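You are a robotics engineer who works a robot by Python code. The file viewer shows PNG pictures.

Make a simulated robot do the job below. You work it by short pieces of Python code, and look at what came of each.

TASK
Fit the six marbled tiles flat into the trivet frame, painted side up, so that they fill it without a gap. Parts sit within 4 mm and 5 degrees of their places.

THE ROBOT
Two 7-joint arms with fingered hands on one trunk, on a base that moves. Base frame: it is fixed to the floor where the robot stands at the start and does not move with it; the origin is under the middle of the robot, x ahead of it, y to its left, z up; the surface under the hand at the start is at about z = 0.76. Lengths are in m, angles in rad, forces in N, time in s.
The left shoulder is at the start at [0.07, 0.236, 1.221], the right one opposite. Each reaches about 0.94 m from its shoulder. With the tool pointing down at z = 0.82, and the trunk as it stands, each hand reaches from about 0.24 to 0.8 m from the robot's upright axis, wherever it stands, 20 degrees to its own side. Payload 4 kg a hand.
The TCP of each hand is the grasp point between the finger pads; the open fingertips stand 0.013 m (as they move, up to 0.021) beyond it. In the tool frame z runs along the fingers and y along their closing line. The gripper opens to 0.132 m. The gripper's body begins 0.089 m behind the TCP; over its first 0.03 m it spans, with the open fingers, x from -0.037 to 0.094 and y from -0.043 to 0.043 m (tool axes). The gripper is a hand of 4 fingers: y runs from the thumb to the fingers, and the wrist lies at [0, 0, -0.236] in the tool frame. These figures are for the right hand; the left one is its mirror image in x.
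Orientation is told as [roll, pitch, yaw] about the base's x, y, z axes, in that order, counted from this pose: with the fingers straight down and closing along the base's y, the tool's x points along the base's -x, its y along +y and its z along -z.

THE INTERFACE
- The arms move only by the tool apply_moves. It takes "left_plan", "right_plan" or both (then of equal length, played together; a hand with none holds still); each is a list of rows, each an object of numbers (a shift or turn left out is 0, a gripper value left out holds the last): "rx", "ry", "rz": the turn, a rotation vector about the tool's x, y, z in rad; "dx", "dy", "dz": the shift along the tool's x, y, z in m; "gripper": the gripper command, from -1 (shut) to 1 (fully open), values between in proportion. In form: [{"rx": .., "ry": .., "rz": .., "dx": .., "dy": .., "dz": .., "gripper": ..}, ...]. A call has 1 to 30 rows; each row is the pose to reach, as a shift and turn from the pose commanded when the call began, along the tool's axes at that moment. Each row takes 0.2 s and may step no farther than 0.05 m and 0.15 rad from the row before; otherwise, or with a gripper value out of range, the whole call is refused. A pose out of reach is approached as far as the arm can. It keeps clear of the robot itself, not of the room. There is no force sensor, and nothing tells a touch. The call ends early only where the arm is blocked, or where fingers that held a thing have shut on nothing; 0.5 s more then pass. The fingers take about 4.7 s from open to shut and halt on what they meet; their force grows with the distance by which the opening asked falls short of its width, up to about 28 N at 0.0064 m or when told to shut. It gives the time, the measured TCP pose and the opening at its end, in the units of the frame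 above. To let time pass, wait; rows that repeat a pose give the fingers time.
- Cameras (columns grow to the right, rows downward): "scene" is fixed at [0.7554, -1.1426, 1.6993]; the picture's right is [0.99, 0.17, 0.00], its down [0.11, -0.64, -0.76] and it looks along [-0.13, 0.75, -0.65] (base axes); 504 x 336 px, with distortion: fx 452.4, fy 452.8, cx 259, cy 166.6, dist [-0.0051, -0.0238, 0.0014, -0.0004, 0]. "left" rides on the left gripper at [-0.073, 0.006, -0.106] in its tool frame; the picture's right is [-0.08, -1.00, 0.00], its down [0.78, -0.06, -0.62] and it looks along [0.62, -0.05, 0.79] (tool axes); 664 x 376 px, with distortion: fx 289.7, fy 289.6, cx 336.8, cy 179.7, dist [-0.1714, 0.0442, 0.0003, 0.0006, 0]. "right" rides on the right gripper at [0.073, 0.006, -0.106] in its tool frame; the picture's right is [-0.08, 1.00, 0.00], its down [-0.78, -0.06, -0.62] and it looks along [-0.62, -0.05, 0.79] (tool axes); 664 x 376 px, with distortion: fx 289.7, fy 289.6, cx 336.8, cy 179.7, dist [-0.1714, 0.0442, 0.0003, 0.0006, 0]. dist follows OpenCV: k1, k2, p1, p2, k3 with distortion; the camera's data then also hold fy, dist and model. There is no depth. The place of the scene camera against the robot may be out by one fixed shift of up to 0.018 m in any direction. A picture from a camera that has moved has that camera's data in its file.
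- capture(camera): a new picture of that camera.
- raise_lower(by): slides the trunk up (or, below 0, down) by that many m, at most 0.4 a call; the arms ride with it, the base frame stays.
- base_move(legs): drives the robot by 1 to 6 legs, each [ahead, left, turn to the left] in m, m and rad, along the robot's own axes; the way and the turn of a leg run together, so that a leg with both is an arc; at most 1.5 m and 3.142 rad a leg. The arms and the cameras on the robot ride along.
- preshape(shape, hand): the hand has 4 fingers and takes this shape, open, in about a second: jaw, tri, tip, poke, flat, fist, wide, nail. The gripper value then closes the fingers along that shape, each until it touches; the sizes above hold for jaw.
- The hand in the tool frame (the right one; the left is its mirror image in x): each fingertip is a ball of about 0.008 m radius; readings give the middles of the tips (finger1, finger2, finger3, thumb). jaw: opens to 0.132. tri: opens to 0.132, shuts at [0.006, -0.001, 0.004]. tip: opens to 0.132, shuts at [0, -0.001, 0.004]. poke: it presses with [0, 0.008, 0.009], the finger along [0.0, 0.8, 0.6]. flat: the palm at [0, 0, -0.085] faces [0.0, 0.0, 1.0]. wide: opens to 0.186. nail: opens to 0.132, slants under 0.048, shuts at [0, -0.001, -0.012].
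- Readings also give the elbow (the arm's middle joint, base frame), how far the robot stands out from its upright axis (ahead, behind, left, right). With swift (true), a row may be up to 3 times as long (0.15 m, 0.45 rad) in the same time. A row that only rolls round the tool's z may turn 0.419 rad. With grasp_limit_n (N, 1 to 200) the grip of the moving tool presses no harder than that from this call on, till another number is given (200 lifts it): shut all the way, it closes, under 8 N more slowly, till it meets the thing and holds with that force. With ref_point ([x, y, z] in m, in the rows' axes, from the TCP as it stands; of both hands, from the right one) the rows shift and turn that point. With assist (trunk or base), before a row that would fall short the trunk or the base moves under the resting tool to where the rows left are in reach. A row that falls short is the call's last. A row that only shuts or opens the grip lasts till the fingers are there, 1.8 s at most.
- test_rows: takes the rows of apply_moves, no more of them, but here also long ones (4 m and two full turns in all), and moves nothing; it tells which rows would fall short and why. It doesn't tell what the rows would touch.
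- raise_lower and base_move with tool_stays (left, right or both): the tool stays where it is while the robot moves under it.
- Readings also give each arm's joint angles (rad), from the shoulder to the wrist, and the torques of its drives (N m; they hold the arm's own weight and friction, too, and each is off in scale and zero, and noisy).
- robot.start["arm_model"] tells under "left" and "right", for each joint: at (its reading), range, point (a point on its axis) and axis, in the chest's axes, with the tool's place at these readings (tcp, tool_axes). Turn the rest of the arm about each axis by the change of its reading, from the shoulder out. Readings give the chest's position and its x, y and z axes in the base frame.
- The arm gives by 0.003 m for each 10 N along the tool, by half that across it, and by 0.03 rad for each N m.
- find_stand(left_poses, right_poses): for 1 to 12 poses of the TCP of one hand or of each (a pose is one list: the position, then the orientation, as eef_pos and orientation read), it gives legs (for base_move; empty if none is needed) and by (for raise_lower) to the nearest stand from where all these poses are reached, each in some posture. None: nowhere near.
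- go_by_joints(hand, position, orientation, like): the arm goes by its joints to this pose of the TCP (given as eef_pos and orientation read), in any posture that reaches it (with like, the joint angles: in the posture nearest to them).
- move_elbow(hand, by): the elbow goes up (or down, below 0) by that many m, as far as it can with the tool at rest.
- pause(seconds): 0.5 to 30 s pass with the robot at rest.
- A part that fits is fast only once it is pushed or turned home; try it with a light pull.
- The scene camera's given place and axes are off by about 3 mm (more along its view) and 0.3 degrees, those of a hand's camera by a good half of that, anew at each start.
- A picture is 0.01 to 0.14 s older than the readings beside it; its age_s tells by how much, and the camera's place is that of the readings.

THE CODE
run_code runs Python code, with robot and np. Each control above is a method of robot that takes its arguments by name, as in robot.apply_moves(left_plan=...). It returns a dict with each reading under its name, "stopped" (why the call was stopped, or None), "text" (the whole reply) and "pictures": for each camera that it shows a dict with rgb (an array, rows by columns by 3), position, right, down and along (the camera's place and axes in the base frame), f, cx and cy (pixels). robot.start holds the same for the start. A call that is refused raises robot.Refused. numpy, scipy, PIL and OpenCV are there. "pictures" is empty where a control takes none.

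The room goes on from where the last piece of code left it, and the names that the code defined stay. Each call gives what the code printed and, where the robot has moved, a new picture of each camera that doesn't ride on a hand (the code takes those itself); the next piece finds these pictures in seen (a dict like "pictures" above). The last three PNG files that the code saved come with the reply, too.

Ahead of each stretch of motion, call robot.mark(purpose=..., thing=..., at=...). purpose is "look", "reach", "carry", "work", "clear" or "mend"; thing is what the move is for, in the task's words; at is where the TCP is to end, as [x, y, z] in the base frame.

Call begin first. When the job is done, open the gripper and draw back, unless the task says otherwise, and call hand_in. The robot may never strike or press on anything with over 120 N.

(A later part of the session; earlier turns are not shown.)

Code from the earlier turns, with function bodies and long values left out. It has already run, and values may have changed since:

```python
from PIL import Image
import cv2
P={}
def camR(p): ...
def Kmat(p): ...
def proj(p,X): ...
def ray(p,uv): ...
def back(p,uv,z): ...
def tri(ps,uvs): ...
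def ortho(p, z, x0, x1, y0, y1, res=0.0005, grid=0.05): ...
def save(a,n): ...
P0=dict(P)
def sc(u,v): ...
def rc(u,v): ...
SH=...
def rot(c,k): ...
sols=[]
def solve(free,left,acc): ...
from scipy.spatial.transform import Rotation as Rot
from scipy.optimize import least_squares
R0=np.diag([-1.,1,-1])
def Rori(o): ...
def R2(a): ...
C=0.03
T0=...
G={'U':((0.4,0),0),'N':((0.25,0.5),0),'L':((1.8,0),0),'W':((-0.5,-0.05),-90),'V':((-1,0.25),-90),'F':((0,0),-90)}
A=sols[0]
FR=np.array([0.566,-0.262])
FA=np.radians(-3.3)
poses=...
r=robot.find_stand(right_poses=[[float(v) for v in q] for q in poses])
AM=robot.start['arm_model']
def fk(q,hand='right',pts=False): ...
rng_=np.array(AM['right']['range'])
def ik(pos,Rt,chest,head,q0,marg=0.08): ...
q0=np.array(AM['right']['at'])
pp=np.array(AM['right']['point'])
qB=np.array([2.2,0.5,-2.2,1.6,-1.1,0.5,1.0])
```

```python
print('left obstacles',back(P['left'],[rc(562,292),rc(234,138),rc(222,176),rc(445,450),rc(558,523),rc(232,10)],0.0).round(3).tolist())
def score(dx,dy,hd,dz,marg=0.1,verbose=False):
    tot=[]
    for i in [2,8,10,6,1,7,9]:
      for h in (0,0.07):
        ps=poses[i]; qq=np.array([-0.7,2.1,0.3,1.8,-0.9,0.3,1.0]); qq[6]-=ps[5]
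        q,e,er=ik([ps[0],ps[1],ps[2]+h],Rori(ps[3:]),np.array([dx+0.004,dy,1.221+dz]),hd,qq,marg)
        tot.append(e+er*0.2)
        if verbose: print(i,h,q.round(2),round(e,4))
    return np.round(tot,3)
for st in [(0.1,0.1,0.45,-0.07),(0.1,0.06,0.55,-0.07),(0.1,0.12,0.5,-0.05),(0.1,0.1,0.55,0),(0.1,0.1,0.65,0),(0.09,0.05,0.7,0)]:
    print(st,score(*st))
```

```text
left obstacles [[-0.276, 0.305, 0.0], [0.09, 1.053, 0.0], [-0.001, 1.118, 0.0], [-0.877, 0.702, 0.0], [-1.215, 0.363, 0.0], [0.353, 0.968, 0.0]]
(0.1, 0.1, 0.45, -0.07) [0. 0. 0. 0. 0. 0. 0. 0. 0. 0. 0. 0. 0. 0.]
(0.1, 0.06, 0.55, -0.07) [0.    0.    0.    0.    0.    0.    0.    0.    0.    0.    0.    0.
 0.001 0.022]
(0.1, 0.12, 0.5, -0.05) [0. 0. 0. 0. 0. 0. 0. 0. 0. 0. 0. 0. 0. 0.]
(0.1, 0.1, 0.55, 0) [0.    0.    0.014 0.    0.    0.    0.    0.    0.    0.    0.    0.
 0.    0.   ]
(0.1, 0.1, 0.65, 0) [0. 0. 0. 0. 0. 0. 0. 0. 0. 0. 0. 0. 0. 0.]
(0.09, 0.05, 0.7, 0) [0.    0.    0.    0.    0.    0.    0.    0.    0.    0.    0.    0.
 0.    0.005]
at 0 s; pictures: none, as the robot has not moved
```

```python
for st in [(0.1,0.12,0.55,-0.05),(0.1,0.1,0.65,0),(0.1,0.12,0.65,0),(0.1,0.12,0.7,0),(0.1,0.12,0.62,-0.04),(0.1,0.14,0.55,-0.08)]:
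    print(st,score(*st,marg=0.18))
score(0.1,0.115,0.67,0,0.12,True)
```

```text
(0.1, 0.12, 0.55, -0.05) [0.    0.    0.    0.    0.    0.    0.    0.    0.    0.    0.    0.
 0.    0.017]
(0.1, 0.1, 0.65, 0) [0.    0.    0.008 0.    0.    0.    0.    0.    0.    0.    0.    0.
 0.    0.013]
(0.1, 0.12, 0.65, 0) [0.    0.    0.002 0.    0.    0.    0.    0.    0.    0.    0.    0.
 0.    0.004]
(0.1, 0.12, 0.7, 0) [0.    0.    0.    0.    0.    0.    0.    0.    0.    0.    0.    0.
 0.    0.004]
(0.1, 0.12, 0.62, -0.04) [0.    0.    0.    0.    0.    0.    0.    0.    0.    0.009 0.    0.
 0.    0.016]
(0.1, 0.14, 0.55, -0.08) [0.    0.    0.    0.    0.    0.    0.    0.    0.    0.    0.    0.
 0.    0.013]
2 0 [-0.4   1.78 -1.12  1.01 -0.07  0.75 -0.13] 0.0
2 0.07 [-0.15  1.93 -1.3   1.13 -0.16  0.79 -0.18] 0.0
8 0 [-1.01  2.03  0.25  1.57 -0.76  0.24  2.15] 0.0
8 0.07 [-0.74  2.    0.17  1.64 -0.94  0.27  2.11] 0.0
10 0 [-0.69  1.81 -0.13  1.33 -0.78  0.36  1.84] 0.0
10 0.07 [-0.37  1.97 -0.46  1.44 -0.75  0.47  1.91] 0.0
6 0 [-0.54  1.92 -0.23  2.17 -0.75 -0.14  2.17] 0.0
6 0.07 [-0.24  2.08 -0.41  2.28 -0.76 -0.    2.24] 0.0
1 0 [-0.51  2.15 -1.38  2.11  0.34  0.    0.84] 0.0
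1 0.07 [-0.17  2.35 -1.56  2.21  0.16  0.13  0.76] 0.0
7 0 [-0.17  2.14 -1.29  2.16 -0.07 -0.03  2.45] 0.0
7 0.07 [ 0.1   2.33 -1.37  2.26 -0.25  0.09  2.42] 0.0
9 0 [-0.    2.09 -1.24  2.28 -0.29 -0.15 -0.63] 0.0
9 0.07 [ 0.13  2.31 -1.25  2.39 -0.36 -0.02 -0.61] 0.0
at 0 s; pictures: none, as the robot has not moved
```

```python
th=0.68
V=np.array([[np.sin(th),-(1-np.cos(th))],[1-np.cos(th),np.sin(th)]])/th
leg=np.linalg.solve(V,[0.098,0.12]); print(leg)
robot.mark(purpose='reach',thing='yellow tile',at=[0.65,0.165,1.077])
r=robot.base_move(legs=[[float(leg[0]),float(leg[1]),th]])
print(r['text'])
r=robot.capture(camera='right'); print(r.keys()); p1=r['pictures']['right']
print({k:v for k,v in p1.items() if k!='rgb'})
Image.fromarray(p1['rgb']).resize((1328,752),Image.LANCZOS).save('r.png')
```

```text
[0.13499431 0.08201997]
t: 2.7
left_eef_pos: [0.3585, 0.4362, 1.0994]
left_orientation: [0.001, 0.005, 0.681]
left_grip_width: 0.1318
left_shape: jaw
left_fingertips: [[-0.023, 0.0736, 0.0051], [-0.0002, 0.0745, 0.0055], [0.0229, 0.0742, 0.005], [-0.0004, -0.0763, 0.0039]]
left_joint angles: [2.297, 0.466, -1.758, 2.115, -1.354, 0.628, -1.485]
left_joint torques: [14.97, 0.28, 6.17, -7.33, 0.21, 0.14, 0.28]
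left_elbow: [0.1135, 0.6014, 1.432]
right_eef_pos: [0.6497, 0.1636, 1.0771]
right_orientation: [0.0, 0.004, 0.68]
right_grip_width: 0.1319
right_shape: jaw
right_fingertips: [[0.023, 0.0748, 0.0051], [0.0001, 0.0741, 0.0047], [-0.0233, 0.0744, 0.0052], [0.0012, -0.0756, 0.0035]]
right_joint angles: [-0.454, 2.368, 0.606, 2.047, -1.199, 0.606, 1.016]
right_joint torques: [11.92, 6.78, 6.36, -3.69, -0.14, 0.01, -0.03]
right_elbow: [0.5511, -0.1127, 1.4416]
trunk travel left (down, up): [-0.701, 0.239]
robot x, y, heading: [0.0965, 0.12, 0.683]
stands out: [0.513, 0.288, 0.431, 0.55]
chest position: [0.1, 0.1208, 1.2209]
chest axes: [[0.7778, 0.6285, -0.0036], [-0.6285, 0.7778, 0.0004], [0.0031, 0.002, 1.0]]
dict_keys(['stopped', 'text', 'taken', 'pictures'])
{'position': array([0.5889, 0.1215, 1.182 ]), 'right': array([-0.5652,  0.8249,  0.0009]), 'down': array([0.6516, 0.4457, 0.6138]), 'along': array([ 0.5059,  0.3474, -0.7894]), 'f': 289.7, 'cx': 336.8, 'cy': 179.7, 'fy': 289.6, 'dist': array([-0.1714,  0.0442,  0.0003,  0.0006,  0.    ]), 'model': 'radial', 'age_s': 0.022}
at 3 s; pictures: scene, r.png
```

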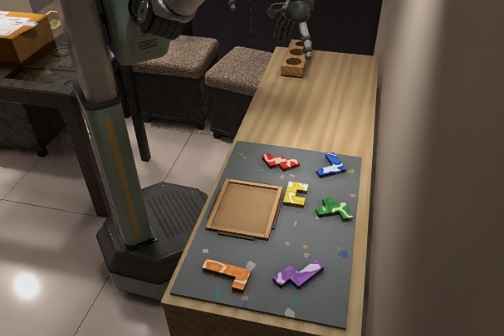

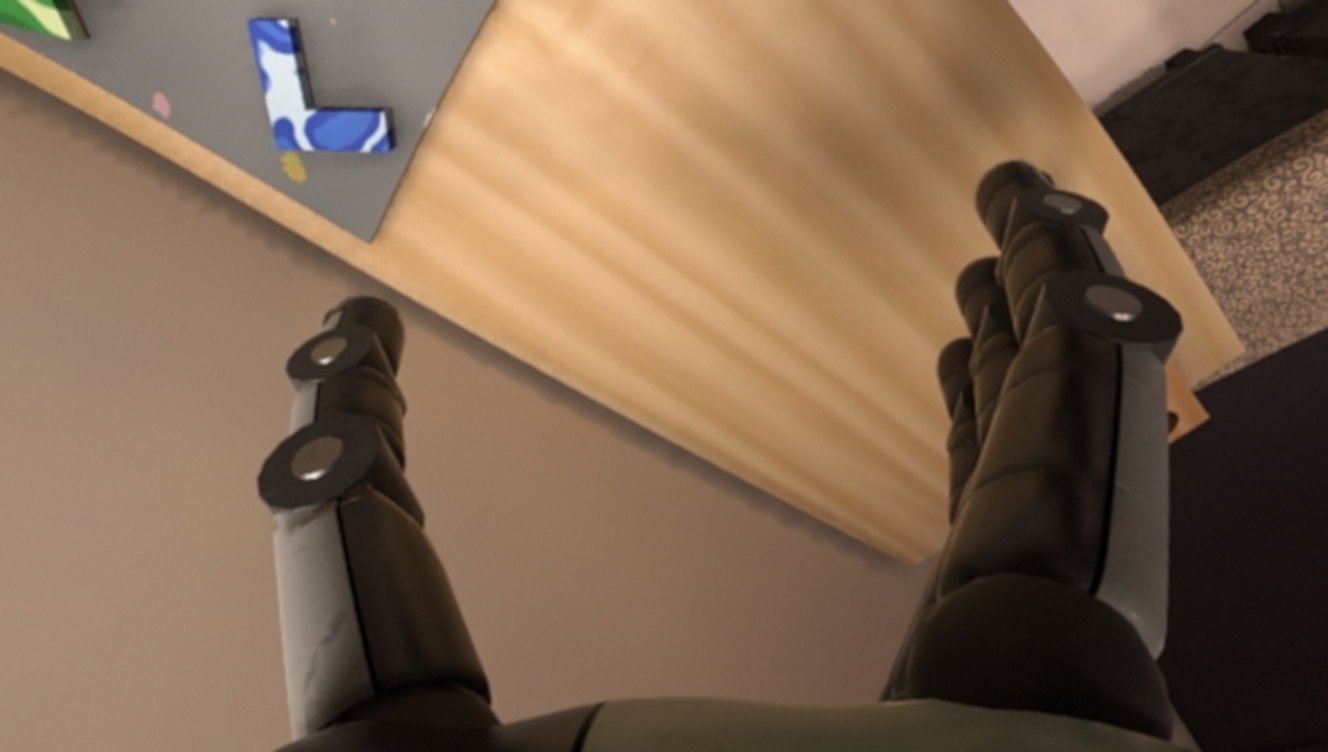

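```python
from scipy.spatial.transform import Slerp
CMD={'p':np.array([0.6497,0.1636,1.0771]),'R':Rori([0,0.004,0.68])}
LOG=[]; PICS={'start':P0['right'],'p1':p1}
def gv(w): return float(np.clip(2*w/0.132-1,-1,1))
def mkrows(ps,Rs,w=None):
    rows=[]
    for i,(p,R) in enumerate(zip(ps,Rs)):
        d=CMD['R'].T@(p-CMD['p']); rv=Rot.from_matrix(CMD['R'].T@R).as_rotvec()
        row=dict(dx=float(d[0]),dy=float(d[1]),dz=float(d[2]),rx=float(rv[0]),ry=float(rv[1]),rz=float(rv[2]))
        wi=w[i] if isinstance(w,(list,np.ndarray)) else w
        if wi is not None: row['gripper']=gv(wi)
        rows.append(row)
    return rows
def path(wps,R1,step=0.04,astep=0.12,nmin=2,turn=(0,1)):
    # Bezier through control points wps (after the present one), eased
    cp=np.array([CMD['p']]+[np.array(w,float) for w in wps])
    from scipy.special import comb
    t=np.linspace(0,1,400); m=len(cp)-1
    B=sum(comb(m,i)*(t**i*(1-t)**(m-i))[:,None]*cp[i] for i in range(m+1))
    s=np.r_[0,np.cumsum(np.linalg.norm(np.diff(B,axis=0),axis=1))]+np.linspace(0,1e-9,400)
    rv=Rot.from_matrix(CMD['R'].T@R1).as_rotvec()
    for n in range(nmin,60):
        u=np.arange(0,n+1)/n; e=0.55*u+0.45*(3*u**2-2*u**3)
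        ps=np.stack([np.interp(e*s[-1],s,B[:,k]) for k in range(3)],1)
        a=np.clip((u-turn[0])/(turn[1]-turn[0]),0,1); a=0.75*a+0.25*(3*a**2-2*a**3)
        if np.linalg.norm(np.diff(ps,axis=0),axis=1).max()<=step and np.diff(a).max()*np.linalg.norm(rv)<=astep: break
    return ps[1:],[CMD['R']@Rot.from_rotvec(rv*x).as_matrix() for x in a[1:]]
def show(r):
    o=Rot.from_matrix(CMD['R']@R0).as_euler('xyz')
    print('t',r['t'],'stopped',r['stopped'],'| cmd',CMD['p'].round(4),o.round(3),'| meas',r['right_eef_pos'],r['right_orientation'],'w',r['right_grip_width'])
    print('   tips',r['right_fingertips'],'\n   q',r['right_joint angles'],'tq',r['right_joint torques'],'chest',r['chest position'])
def play(ps,Rs,w=None,**kw):
    global LAST
    r=robot.apply_moves(right_plan=mkrows(ps,Rs,w),**kw); LAST=r; LOG.append(r)
    CMD['p']=np.array(ps[-1]); CMD['R']=Rs[-1]; show(r)
    if r['stopped']: print(r['text']); raise RuntimeError('stopped')
    return r
def go(wps,R1=None,w=None,step=0.04,astep=0.13,nmin=2,turn=(0,1),test=True,**kw):
    ps,Rs=path(wps,CMD['R'] if R1 is None else R1,step,astep,nmin,turn)
    if test:
        t=robot.test_rows(right_plan=mkrows(ps,Rs,w)); print('test:',len(ps),t['text'])
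        if test=='only': return t
    return play(ps,Rs,w,**kw)
def snap(name,n=3):
    ps=[robot.capture(camera='right')['pictures']['right'] for _ in range(n)]
    p=dict(ps[-1]); p['rgb']=np.mean([q['rgb'] for q in ps[1:] or ps],0).round().astype(np.uint8)
    p['tcp']=np.array(LAST['right_eef_pos']); p['ori']=np.array(LAST['right_orientation']); p['tips']=np.array(LAST['right_fingertips']); p['cmd']=(CMD['p'].copy(),CMD['R'].copy())
    PICS[name]=p
    Image.fromarray(p['rgb']).resize((1328,752),Image.LANCZOS).save('r.png'); return p
t=go([[0.695,-0.183,0.99],[0.695,-0.183,0.87]],Rori([0,0,np.radians(-2)]),w=0.11,test='only'); print(t)
```

```text
test: 14 every row is in reach
right fingertips at the last pose, as now bent (base frame): [[0.672, -0.108, 0.865], [0.695, -0.109, 0.865], [0.718, -0.11, 0.865], [0.69, -0.258, 0.866]]
{'stopped': None, 'text': 'every row is in reach\nright fingertips at the last pose, as now bent (base frame): [[0.672, -0.108, 0.865], [0.695, -0.109, 0.865], [0.718, -0.11, 0.865], [0.69, -0.258, 0.866]]', 'every row is in reach': '', 'right fingertips at the last pose, as now bent (base frame)': [[0.672, -0.108, 0.865], [0.695, -0.109, 0.865], [0.718, -0.11, 0.865], [0.69, -0.258, 0.866]], 'pictures': {}}
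at 3 s; pictures: scene
```

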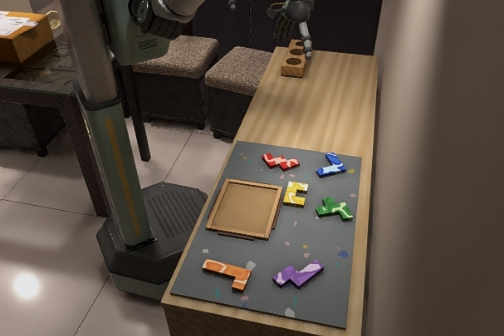

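```python
robot.mark(purpose='reach',thing='yellow tile',at=[0.695,-0.183,0.86])
r=robot.preshape(shape='tip',hand='right'); show(r)
r=go([[0.69,-0.183,0.99],[0.693,-0.183,0.86]],Rori([0,0,np.radians(-2)]),w=0.108,test=False)
p=snap('U_hover')
```

```text
t 3.6 stopped None | cmd [0.6497 0.1636 1.0771] [0.    0.004 0.68 ] | meas [0.6486, 0.1639, 1.0762] [0.002, 0.002, 0.68] w 0.132
   tips [[0.0231, 0.1015, -0.0112], [0.0001, 0.0741, 0.0047], [-0.0225, 0.1011, -0.0111], [0.0006, -0.0758, 0.0037]] 
   q [-0.454, 2.367, 0.606, 2.049, -1.199, 0.606, 1.018] tq [11.9, 7.59, 5.97, -4.54, 0.04, -0.04, -0.07] chest [0.1006, 0.12, 1.2222]
t 7.5 stopped None | cmd [ 0.693 -0.183  0.86 ] [ 0.     0.    -0.035] | meas [0.6911, -0.1836, 0.8625] [0.003, 0.004, -0.032] w 0.1073
   tips [[0.0221, 0.0963, -0.0079], [0.0, 0.0621, 0.0051], [-0.0227, 0.101, -0.0101], [0.0001, -0.0641, 0.0038]] 
   q [0.361, 2.007, -0.977, 1.936, -0.895, 0.194, 0.857] tq [3.35, 18.19, 6.32, -1.63, -0.04, -0.08, -0.06] chest [0.1004, 0.1188, 1.2211]
at 8 s; pictures: scene, r.png
```

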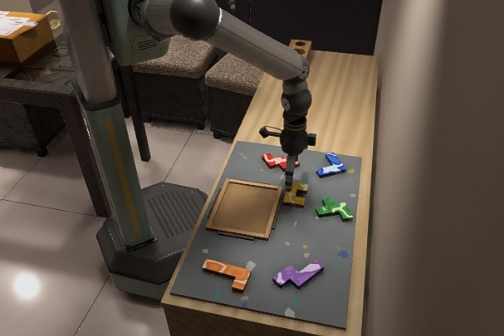

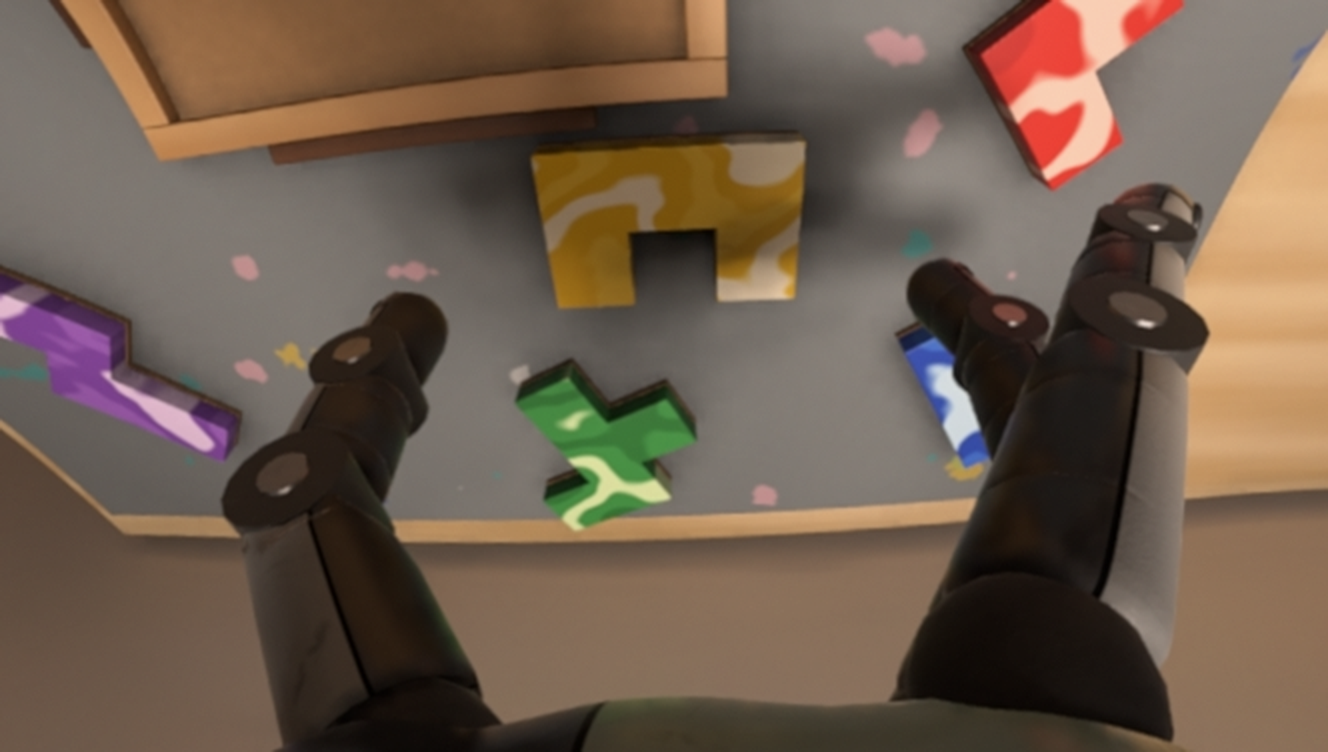

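```python
PICS['scene']=P0['scene']
obs={ # name: (level, {view: uv})
's1':('mat',{'scene':sc(271,725),'start':rc(517,137)}),
's2':('mat',{'scene':sc(765,681),'start':rc(633,360),'U_hover':rc(246,267)}),
's3':('mat',{'scene':sc(1100,745),'start':rc(640,468)}),
's4':('mat',{'scene':sc(1157,392),'start':rc(848,468),'U_hover':rc(764,495),'p1':rc(161,104)}),
's5':('mat',{'scene':sc(791,272),'start':rc(935,323),'U_hover':rc(921,134)}),
's6':('mat',{'scene':sc(733,281),'start':rc(929,296),'U_hover':rc(896,47)}),
's7':('mat',{'scene':sc(880,750),'start':rc(609,405),'U_hover':rc(251,371)}),
's8':('mat',{'scene':sc(812,562),'start':rc(716,366),'U_hover':rc(409,270)}),
's9':('mat',{'scene':sc(1147,246),'p1':rc(293,167)}),
'mfl':('mat',{'scene':sc(1211,166),'p1':rc(371,241)}),
'mfr':('mat',{'scene':sc(1113,1187),'start':rc(459,482),'U_hover':rc(114,515)}),
'mnr':('mat',{'scene':sc(63,980),'start':rc(327,92)}),
'mnl':('mat',{'scene':sc(464,66),'start':rc(1166,86)}),
'fnr':('rim',{'scene':sc(277,583),'start':rc(609,104)}),
'ffr':('rim',{'scene':sc(648,648),'start':rc(624,319),'U_hover':rc(161,160)}),
'ffl':('rim',{'scene':sc(735,342),'start':rc(868,316),'U_hover':rc(727,96)}),
'fnl':('rim',{'scene':sc(400,290),'start':rc(906,105)}),
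'U1':('top',{'scene':sc(864,448),'start':rc(785,385),'U_hover':rc(558,308)}),
'U2':('top',{'scene':sc(891,325),'start':rc(880,384),'U_hover':rc(794,298)}),
'U3':('top',{'scene':sc(774,307),'start':rc(893,331),'U_hover':rc(805,141)}),
'U4':('top',{'scene':sc(741,432),'start':rc(792,331),'U_hover':rc(531,157)}),
'V1':('top',{'scene':sc(1115,234),'p1':rc(276,150)}),
'V2':('top',{'scene':sc(963,272),'p1':rc(249,20),'U_hover':rc(903,352)}),
}
def adj(p,mount,dv):
    q=dict(p); R=camR(p)
    q['position']=p['position']+R.T@mount[:3]+dv[:3]
    R=(Rot.from_rotvec(dv[3:]).as_matrix()@R.T@Rot.from_rotvec(mount[3:]).as_matrix()).T
    q['right'],q['down'],q['along']=R; return q
views=['scene','start','p1','U_hover']; names=list(obs)
X0=np.array([tri([PICS[v] for v in obs[n][1]],list(obs[n][1].values()))[0][:2] for n in names])
def unp(x):
    z=dict(zip(['mat','rim','top'],x[:3])); mount=x[3:9]; dv=x[9:33].reshape(4,6)
    cams={v:adj(PICS[v],mount*(v!='scene'),dv[i]) for i,v in enumerate(views)}
    return z,mount,dv,cams,x[33:].reshape(-1,2)
def f(x):
    z,mount,dv,cams,XY=unp(x); res=[mount[:3]/0.0015,mount[3:]/0.003,dv[0,:3]/0.01,dv[0,3:]/0.005,(dv[1:,:3]/0.0007).ravel(),(dv[1:,3:]/0.002).ravel()]
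    for n,xy in zip(names,XY):
        for v,uv in obs[n][1].items(): res.append((proj(cams[v],[*xy,z[obs[n][0]]])-uv)/0.5)
    return np.concatenate(res)
s=least_squares(f,np.r_[0.77,0.78,0.785,np.zeros(30),X0.ravel()],x_scale=1e-3)
z,mount,dv,cams,XY=unp(s.x); cov=np.linalg.inv(s.jac.T@s.jac)
print(z,np.sqrt(np.diag(cov))[:3],'\n',mount.round(4),'\n',dv.round(4),np.sqrt(np.mean(s.fun**2)))
print({n:xy.round(4).tolist() for n,xy in zip(names,XY)})
Image.fromarray(PICS['U_hover']['rgb']).crop((230,0,430,180)).resize((1200,1080),Image.BICUBIC).save('a.png')
Image.fromarray(PICS['U_hover']['rgb']).crop((0,100,370,280)).resize((1480,720),Image.BICUBIC).save('b.png')
```

```text
{'mat': np.float64(0.769217241774626), 'rim': np.float64(0.7804903343206929), 'top': np.float64(0.7833604220145501)} [0.00188603 0.00189921 0.00186713] 
 [-0.0004  0.0001  0.0001  0.0005  0.0004  0.0014] 
 [[ 0.0109 -0.0034  0.0014 -0.0042  0.0059  0.0017]
 [ 0.0003  0.0002  0.0002 -0.0003 -0.0003  0.0009]
 [ 0.0001  0.0001 -0.0001  0.0012  0.0001  0.0004]
 [-0.0004 -0.0003 -0.0001 -0.0001  0.0012 -0.0017]] 0.5551302652760309
{'s1': [0.4941, -0.4277], 's2': [0.7019, -0.3679], 's3': [0.8483, -0.3788], 's4': [0.8691, -0.155], 's5': [0.6822, -0.0957], 's6': [0.6525, -0.1069], 's7': [0.7553, -0.3982], 's8': [0.7144, -0.2938], 's9': [0.863, -0.0468], 'mfl': [0.8925, 0.0293], 'mfr': [0.8605, -0.586], 'mnr': [0.4432, -0.5619], 'mnl': [0.4771, 0.0512], 'fnr': [0.476, -0.3572], 'ffr': [0.6501, -0.3681], 'ffl': [0.6616, -0.1637], 'fnl': [0.4878, -0.1548], 'U1': [0.7312, -0.2325], 'U2': [0.7369, -0.1433], 'U3': [0.6774, -0.1398], 'U4': [0.6724, -0.2286], 'V1': [0.8469, -0.0566], 'V2': [0.7678, -0.0973]}
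at 8 s; pictures: a.png, b.png
```

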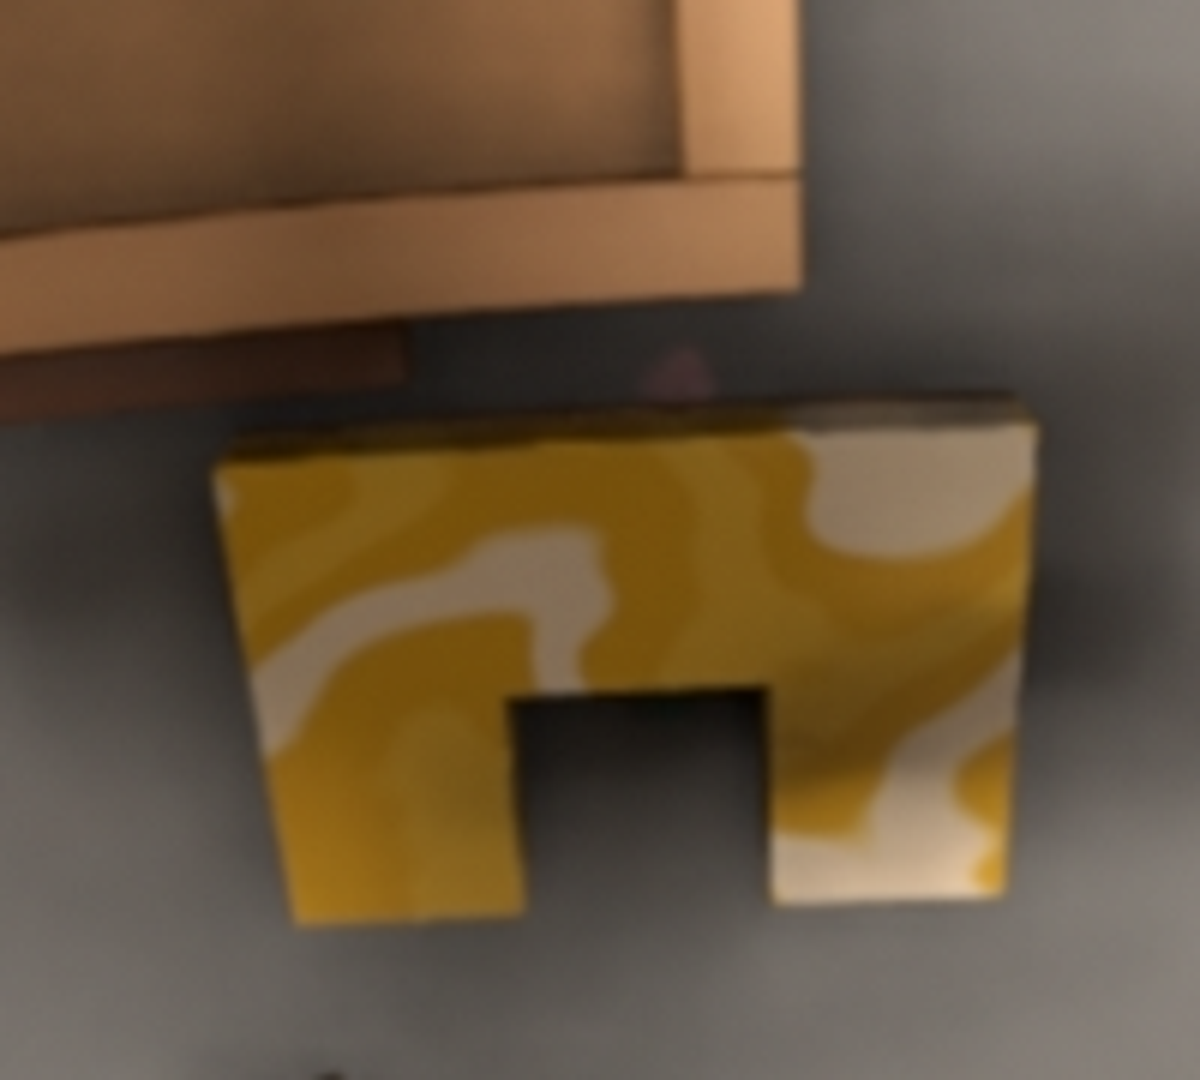

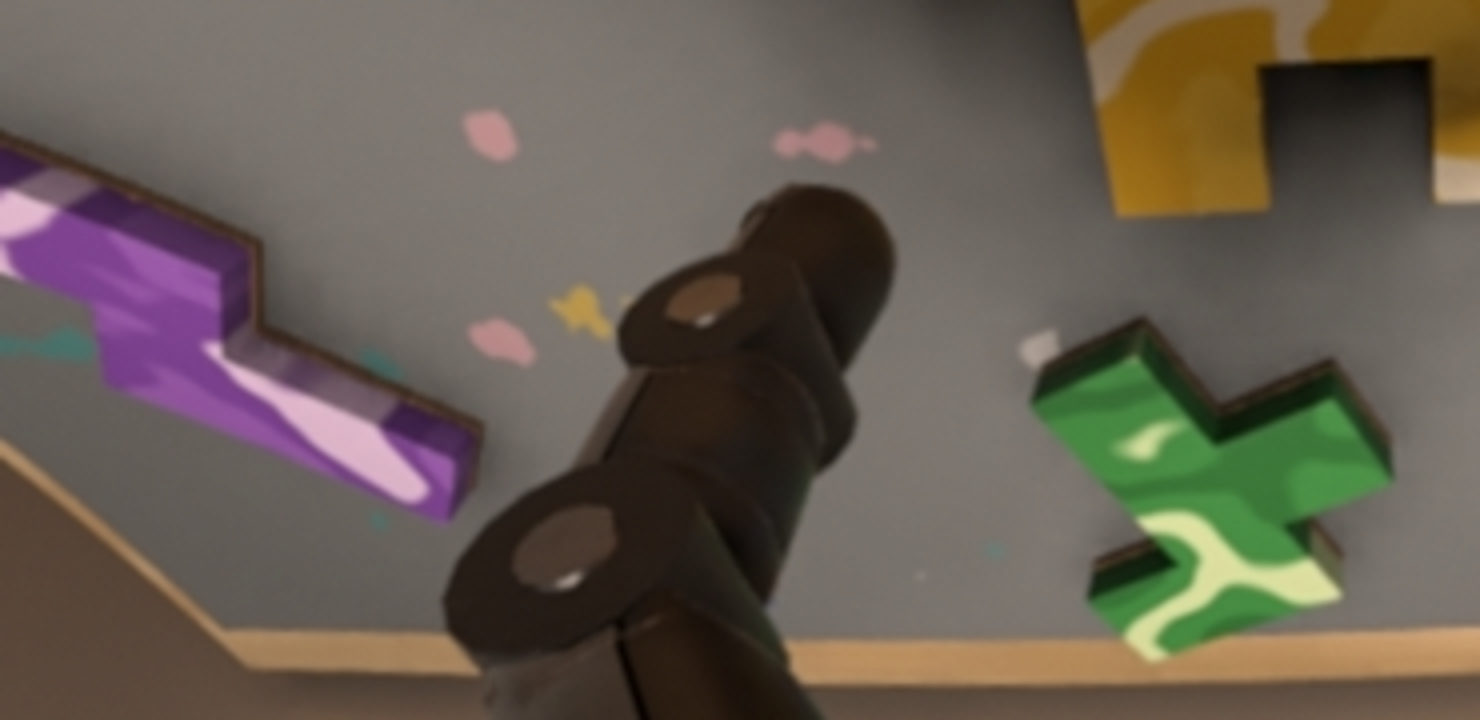

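```python
from scipy.ndimage import map_coordinates, gaussian_filter1d
def outline(cells):
    S=set(cells); E={}
    for x,y in S:
        if (x,y-1) not in S: E[(x-.5,y-.5)]=(x+.5,y-.5)
        if (x+1,y) not in S: E[(x+.5,y-.5)]=(x+.5,y+.5)
        if (x,y+1) not in S: E[(x+.5,y+.5)]=(x-.5,y+.5)
        if (x-1,y) not in S: E[(x-.5,y+.5)]=(x-.5,y-.5)
    a=min(E); L=[a]
    while E[L[-1]]!=a: L.append(E[L[-1]])
    L=np.array(L); d0=L-np.roll(L,1,0); d1=np.roll(L,-1,0)-L; k=(d0!=d1).any(1)
    n0=np.c_[d0[:,1],-d0[:,0]]; n1=np.c_[d1[:,1],-d1[:,0]]
    return L[k],(n0+n1)[k]
OUT={n:outline(SH[n]) for n in SH}
def poly(n,C,s): return OUT[n][0]*C-OUT[n][1]*s
def rect(a,b): return np.array([[-a,-b],[a,-b],[a,b],[-a,b]])/2
def place(pl,pose,z): 
    q=pl@R2(pose[2]).T+pose[:2]; return np.c_[q,np.full(len(q),z)]
CAMT=dict(P0['right']); 
_R=Rori([0.001,0.001,0.0]); 
CAMT['position']=np.array([0.0735,0.0057,-0.1058]); 
def fingermask(p,extra=0.0):
    m=np.zeros(p['rgb'].shape[:2],np.uint8)
    if m.shape[1]!=664: return m
    tips=p.get('tips',np.array(robot.start['right_fingertips']))
    for i,t in enumerate(tips):
        sg=-1 if i==3 else 1; ay=abs(t[1])
        mid=np.array([t[0],sg*(0.034+0.52*ay),-0.045 if ay<0.08 else -0.055]); base=np.array([t[0],sg*0.035,-0.11])
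        for a,b,r0,r1 in ((t,mid,0.010,0.0135),(mid,base,0.0135,0.016)):
            for u in np.linspace(0,1,25):
                c=a+(b-a)*u; uv=proj(CAMT,c+SPH*(r0+(r1-r0)*u+extra))
                if np.abs(uv).max()<3000: cv2.fillConvexPoly(m,cv2.convexHull(uv.astype(np.int32)),1)
    m[345:]=1
    return m
SPH=np.random.RandomState(0).randn(150,3); SPH/=np.linalg.norm(SPH,axis=1)[:,None]
# nominal camera axes in the tool frame, averaged over readings
Rs_=[Rori(o).T@camR(p).T for o,p in (([0.001,0.001,0],P0['right']),([0,0.004,0.68],p1),(PICS['U_hover']['ori'],PICS['U_hover']))]
ts_=[Rori(o).T@(p['position']-np.array(t)) for o,t,p in (([0.001,0.001,0],[0.4585,-0.3119,1.0766],P0['right']),([0,0.004,0.68],[0.6497,0.1636,1.0771],p1),(PICS['U_hover']['ori'],PICS['U_hover']['tcp'],PICS['U_hover']))]
print(np.round(Rs_,4),np.round(ts_,4))
CAMT['right'],CAMT['down'],CAMT['along']=np.mean(Rs_,0).T; CAMT['position']=np.mean(ts_,0)
def samples(V,sp=0.002,cut=0.003):
    out=[]
    for i in range(len(V)):
        l=np.linalg.norm(V[(i+1)%len(V)]-V[i])
        for u in np.linspace(cut,l-cut,max(2,int((l-2*cut)/sp)+1)): out.append((i,u/l))
    o=np.array(out); return o[:,0].astype(int),o[:,1]
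def pts(V,i,u): return V[i]+(V[(i+1)%len(V)]-V[i])*u[:,None]
def detect(cam,V,mask=None,win=3,sp=0.002,thr=4,skip=()):
    i,u=samples(V,sp); uv=proj(cam,pts(V,i,u)); t=proj(cam,pts(V,i,u+1e-3))-uv
    t/=np.linalg.norm(t,axis=1)[:,None]+1e-12; nr=np.c_[-t[:,1],t[:,0]]
    H,W=cam['rgb'].shape[:2]; ok=(uv[:,0]>4)&(uv[:,0]<W-5)&(uv[:,1]>4)&(uv[:,1]<H-5)&~np.isin(i,skip)
    if mask is not None: ok[ok]&=mask[uv[ok,1].round().astype(int),uv[ok,0].round().astype(int)]==0
    i,u,uv,nr,t=i[ok],u[ok],uv[ok],nr[ok],t[ok]
    if len(i)==0: return None
    ss=np.arange(-win-2,win+2.01,0.125); im=cam['rgb'].astype(float); prof=0
    for tt in (-1,0,1):
        Q=uv[:,None]+nr[:,None]*ss[None,:,None]+t[:,None]*tt
        prof=prof+np.stack([map_coordinates(im[...,c],[Q[...,1],Q[...,0]],order=3,mode='nearest') for c in range(3)],-1)/3
    g=np.linalg.norm(gaussian_filter1d(prof,3,axis=1,order=1),axis=2)*8
    pk=(g>=np.roll(g,1,1))&(g>=np.roll(g,-1,1))&(np.abs(ss)<=win)
    sc_=g*pk*np.exp(-0.5*(ss/win)**2); k=sc_.argmax(1); ok=sc_.max(1)>thr
    if not ok.any(): return None
    return dict(i=i[ok],u=u[ok],uv=(uv+nr*ss[k][:,None])[ok],n=nr[ok])
def eres(cam,V,d): return ((proj(cam,pts(V,d['i'],d['u']))-d['uv'])*d['n']).sum(1)
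def overlay(cam,Vs,ds=(),k=2,mask=None,crop=None):
    im=cv2.resize(cam['rgb'],None,fx=k,fy=k,interpolation=cv2.INTER_CUBIC)
    f=lambda uv:((uv+.5)*k-.5)
    for V in Vs:
        for a,b in zip(V,np.roll(V,-1,0)):
            uv=proj(cam,a+(b-a)*np.linspace(0,1,20)[:,None]); uv=uv[(np.abs(uv-[330,180])<[400,250]).all(1)]
            if len(uv)>1: cv2.polylines(im,[(f(uv)*16).round().astype(np.int32)],False,(0,255,255),1,cv2.LINE_AA,4)
    for d in ds:
        if d is None: continue
        for q in f(d['uv']): cv2.circle(im,tuple((q*16).round().astype(int).tolist()),20,(255,0,255),-1,cv2.LINE_AA,4)
    if mask is not None:
        cs,_=cv2.findContours(cv2.resize(mask,None,fx=k,fy=k,interpolation=0),0,1); cv2.drawContours(im,cs,-1,(0,160,0),1)
    if crop: im=im[crop[1]*k:crop[3]*k,crop[0]*k:crop[2]*k]
    return im
M=dict(zm=0.7692,T=0.014,hr=0.011,C=0.03,s=0.0004,a=0.1525,b=0.1825,rw=0.011)
FP=np.array([0.5689,-0.261,np.radians(-3.3)])
TP={'U':np.array([0.6897,-0.185,np.radians(-3.4)]),'N':np.array([0.742,-0.487,np.radians(48)]),'L':np.array([0.518,-0.476,np.radians(-9)]),'W':np.array([0.635,-0.04,np.radians(38)]),'V':np.array([0.827,-0.05,np.radians(27.3)]),'F':np.array([0.812,-0.229,np.radians(22)])}
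for v in ('U_hover','start','scene'):
    Vs=[place(poly(n,.03,.0004),TP[n],0.7833) for n in TP]+[place(rect(M['a'],M['b']),FP,0.7804),place(rect(M['a']+.022,M['b']+.022),FP,0.7804)]
    save(overlay(cams[v],Vs,mask=fingermask(PICS[v]),k=2 if v!='scene' else 6,crop=None if v!='scene' else (190,140,370,300)),v+'.png')
```

```text
[[[-0.0774 -0.7853 -0.6143]
  [ 0.997  -0.0604 -0.0485]
  [ 0.001  -0.6162  0.7876]]

 [[-0.0793 -0.7845 -0.6151]
  [ 0.9969 -0.0631 -0.0479]
  [-0.0012 -0.6169  0.787 ]]

 [[-0.0774 -0.785  -0.6146]
  [ 0.997  -0.0598 -0.0491]
  [ 0.0018 -0.6166  0.7873]]] [[ 0.075   0.0055 -0.1053]
 [ 0.0742  0.0055 -0.1046]
 [ 0.0729  0.0065 -0.1061]]
at 8 s; pictures: U_hover.png, start.png, scene.png
```

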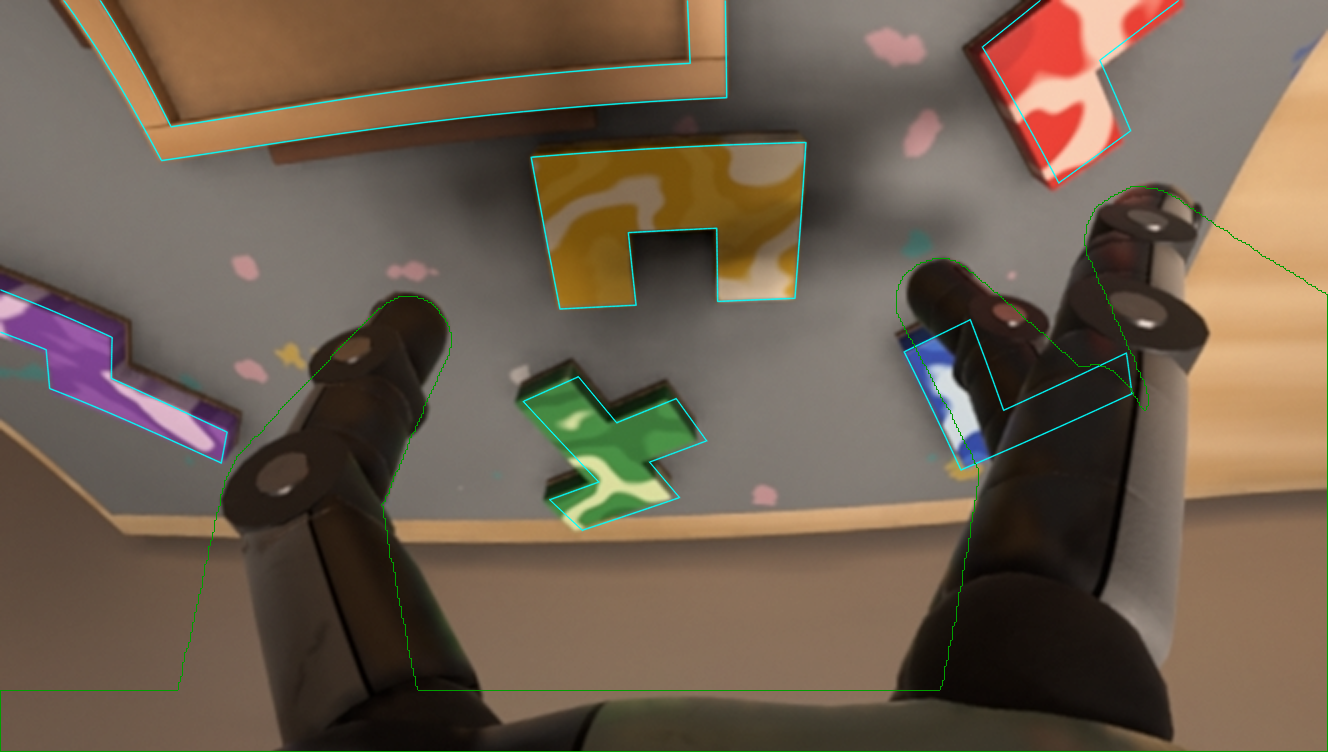

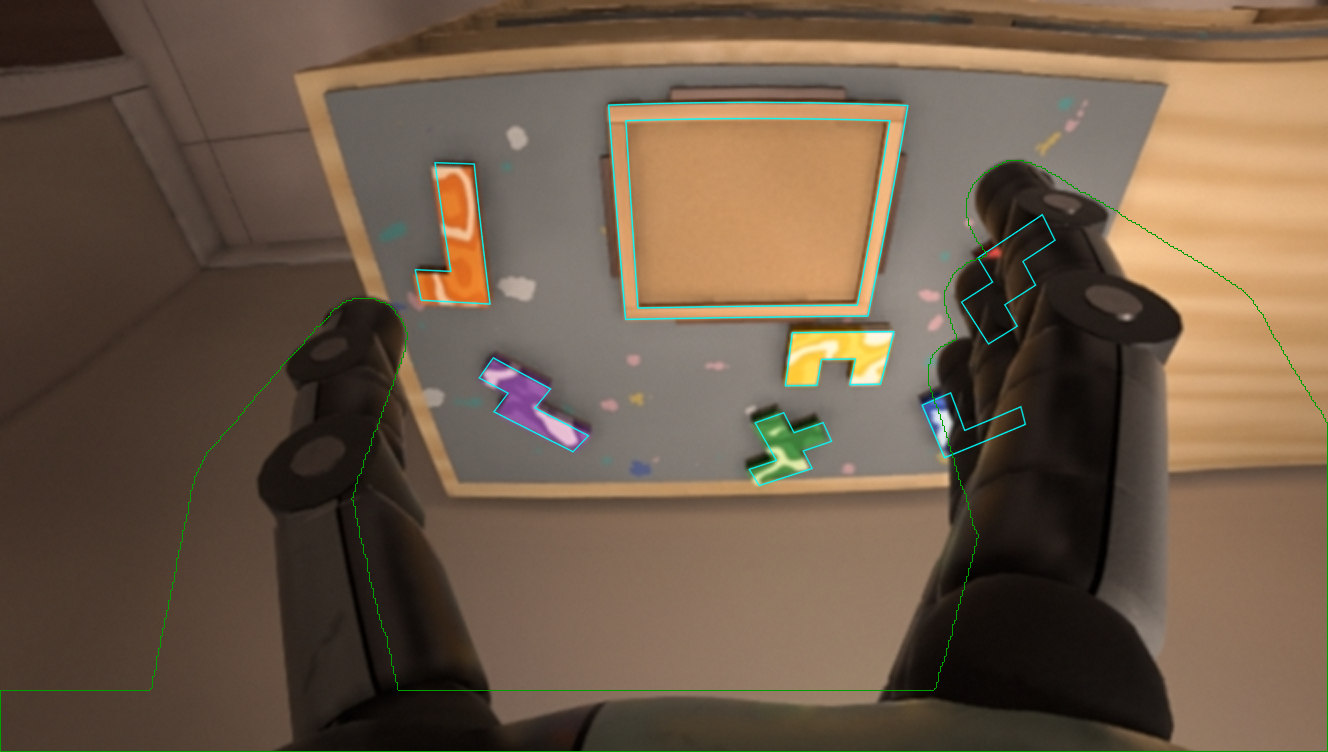

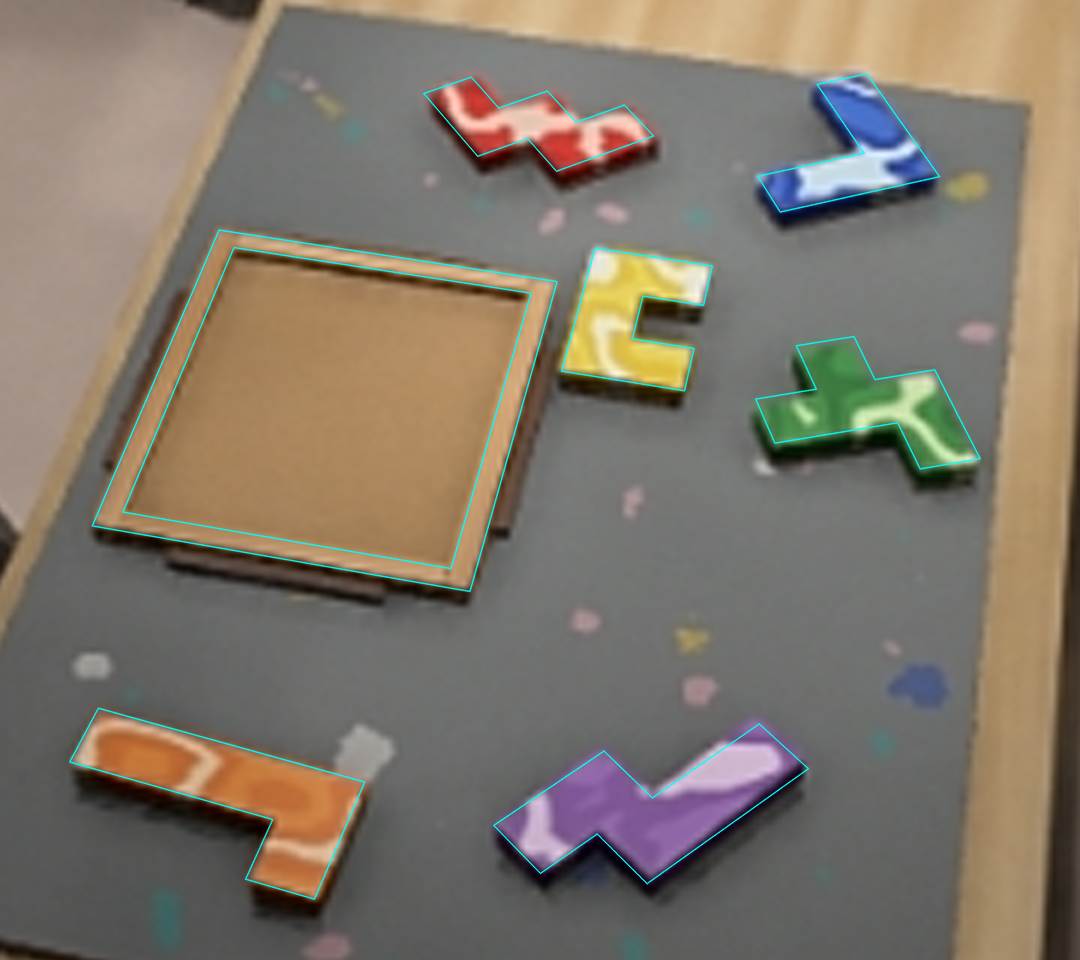

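```python
CAMT['position']=np.array([0.0733,0.0059,-0.1057])
PICS['start']['tcp']=np.array([0.4585,-0.3119,1.0766]); PICS['start']['ori']=np.array([0.001,0.001,0])
PICS['p1']['tcp']=np.array([0.6492,0.1638,1.0766]); PICS['p1']['ori']=np.array([0.001,0.003,0.68])
def toolpose(p):
    Ra=Rori(p['ori']); Rb=camR(p).T@camR(CAMT)
    R=Ra@Rot.from_rotvec(0.5*Rot.from_matrix(Ra.T@Rb).as_rotvec()).as_matrix()
    return 0.5*(p['tcp']+p['position']-R@CAMT['position']),R
def camat(p,t,R,mount):
    c=adj(CAMT,mount,np.zeros(6)); q=dict(p); q['position']=t+R@c['position']; q['right'],q['down'],q['along']=camR(c)@R.T; q['T']=(t,R); return q
def vcam(v,mount,dv):
    p=PICS[v]
    if v.startswith('scene'): return adj(p,np.zeros(6),dv)
    t,R=toolpose(p); return camat(p,t+dv[:3],Rot.from_rotvec(dv[3:]).as_matrix()@R,mount)
class Par:
    def __init__(s): s.v={}; s.pr={}
    def add(s,k,val,sig,mean=None):
        s.v[k]=np.atleast_1d(np.array(val,float)); s.pr[k]=(s.v[k].copy() if mean is None else np.atleast_1d(np.array(mean,float)),np.array(sig,float))
    def solve(s,keys,fun):
        sz=[len(s.v[k]) for k in keys]; ix=np.r_[0,np.cumsum(sz)]
        def f(x):
            for k,a,b in zip(keys,ix,ix[1:]): s.v[k]=x[a:b].copy()
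            return np.concatenate([(s.v[k]-s.pr[k][0])/s.pr[k][1] for k in keys]+fun())
        r=least_squares(f,np.concatenate([s.v[k] for k in keys]),x_scale=1e-3,max_nfev=15); f(r.x)
        sd=np.sqrt(np.diag(np.linalg.inv(r.jac.T@r.jac))); s.sd={k:sd[a:b] for k,a,b in zip(keys,ix,ix[1:])}; return r
    def __getitem__(s,k): return s.v[k] if len(s.v[k])>1 else s.v[k][0]
Q=Par()
for k,v,sg in [('zm',.7692,.01),('T',.014,.003),('hr',.011,.003),('C',.03,.001),('s',.0004,.001),('a',.1505,.005),('b',.1805,.005),('rw',.012,.003)]: Q.add(k,v,sg)
Q.add('FP',FP,[.01,.01,.1]); Q.add('mount',mount,[.0015]*3+[.003]*3,np.zeros(6))
TP['W']+=[0.001,-0.003,0]; TP['F']+=[-0.001,-0.003,0]; TP['N']+=[0.002,0.003,0]; TP['L']+=[0.001,-0.001,0]
for n in TP: Q.add('t'+n,TP[n],[.01,.01,.1])
for i,v in enumerate(views): Q.add('v'+v,dv[i]*(v=='scene'),[.01]*3+[.005]*3 if v=='scene' else [.0005]*3+[.0015]*3,np.zeros(6))
def shape(o):
    if o=='fi': return place(rect(Q['a'],Q['b']),Q['FP'],Q['zm']+Q['hr'])
    if o=='fo': return place(rect(Q['a']+2*Q['rw'],Q['b']+2*Q['rw']),Q['FP'],Q['zm']+Q['hr'])
    if o[0]=='t': return place(poly(o[1],Q['C'],Q['s']),Q[o],Q['zm']+Q['T'])
def cam(v): return vcam(v,Q['mount'],Q['vscene' if v.startswith('scene') else 'v'+v])
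SEE={'scene':['fi','fo']+['t'+n for n in TP],'start':['fi','fo','tU','tL','tN','tF'],'p1':['tV','tF'],'U_hover':['fi','fo','tU','tN','tF','tW']}
MASK={v:fingermask(PICS[v],0.001) for v in SEE}; DET={}
def rob(r,sig): 
    r=r/sig; return np.sign(r)*np.sqrt(np.log1p(r*r))
def redetect(vs,win):
    for v in vs:
        c=cam(v)
        for o in SEE[v]: DET[v,o]=detect(c,shape(o),MASK[v],win if not v.startswith('scene') else min(win,1.5),sp=0.003 if v not in ('scene','start','p1') else 0.006)
def resid(vs,ptsobs=True):
    out=[]
    for v in vs:
        c=cam(v)
        for o in SEE[v]:
            d=DET[v,o]
            if d is not None: out.append(0.5*rob(eres(c,shape(o),d),0.4))
    return out
for n,xy in zip(names,XY): Q.add(n,xy,[.01,.01])
mats=[n for n in names if obs[n][0]=='mat']
def presid():
    cs={v:cam(v) for v in SEE}
    return [(proj(cs[v],[*Q[n],Q['zm']])-uv)/0.5 for n in mats for v,uv in obs[n][1].items()]
keys=['zm','T','hr','C','s','a','b','rw','FP','mount']+['t'+n for n in TP]+['v'+v for v in SEE]+mats
for win in (3,2,1.5):
    redetect(SEE,win); r=Q.solve(keys,lambda:resid(SEE)+presid())
for k in keys[:20]: print(k,Q.v[k].round(4),Q.sd[k].round(4))
for v in SEE: print(v,{o:round(float(np.median(np.abs(eres(cam(v),shape(o),DET[v,o])))),2) for o in SEE[v] if DET[v,o]})
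def ov(v,k=2,crop=None,name=None): save(overlay(cam(v),[shape(o) for o in SEE[v]],[DET.get((v,o)) for o in SEE[v]],k=k,crop=crop),(name or v)+'.png')
ov('U_hover'); ov('start',4,(190,30,500,260))
```

```text
zm [0.7695] [0.0017]
T [0.0152] [0.0003]
hr [0.012] [0.0004]
C [0.0299] [0.0001]
s [0.0003] [0.0001]
a [0.151] [0.0003]
b [0.181] [0.0004]
rw [0.0116] [0.0001]
FP [ 0.5694 -0.2611 -0.0541] [0.0011 0.0011 0.002 ]
mount [-0.0004  0.0004  0.0002  0.0007  0.0011  0.0014] [0.0011 0.0013 0.0013 0.0015 0.0015 0.0016]
tU [ 0.6896 -0.1851 -0.0629] [0.0012 0.0011 0.0035]
tN [ 0.7434 -0.4849  0.8783] [0.0014 0.0014 0.0052]
tL [ 0.5209 -0.478  -0.1448] [0.0013 0.0013 0.0061]
tW [ 0.6359 -0.0427  0.6282] [0.0012 0.0011 0.0065]
tV [ 0.8262 -0.0492  0.5007] [0.0013 0.0013 0.0071]
tF [ 0.8114 -0.2327  0.3904] [0.0013 0.0012 0.0043]
vscene [ 0.0124 -0.0036 -0.0032 -0.0012  0.0059  0.0029] [0.0032 0.0025 0.0033 0.0019 0.0021 0.002 ]
vstart [ 0.0001  0.0002  0.     -0.0001 -0.0001  0.0006] [0.0005 0.0005 0.0004 0.0012 0.0012 0.0011]
vp1 [ 0.      0.0001 -0.0001  0.0009 -0.     -0.0001] [0.0005 0.0005 0.0005 0.0013 0.0014 0.0014]
vU_hover [-0.0001 -0.0004  0.     -0.      0.0008 -0.0005] [0.0004 0.0004 0.0004 0.0011 0.0012 0.0011]
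scene {'fi': 0.12, 'fo': 0.13, 'tU': 0.12, 'tN': 0.12, 'tL': 0.12, 'tW': 0.38, 'tV': 0.13, 'tF': 0.13}
start {'fi': 0.12, 'fo': 0.12, 'tU': 0.13, 'tL': 0.13, 'tN': 0.13, 'tF': 0.25}
p1 {'tV': 0.12, 'tF': 0.25}
U_hover {'fi': 0.12, 'fo': 0.12, 'tU': 0.12, 'tN': 0.13, 'tF': 0.13, 'tW': 0.14}
at 8 s; pictures: U_hover.png, start.png
```

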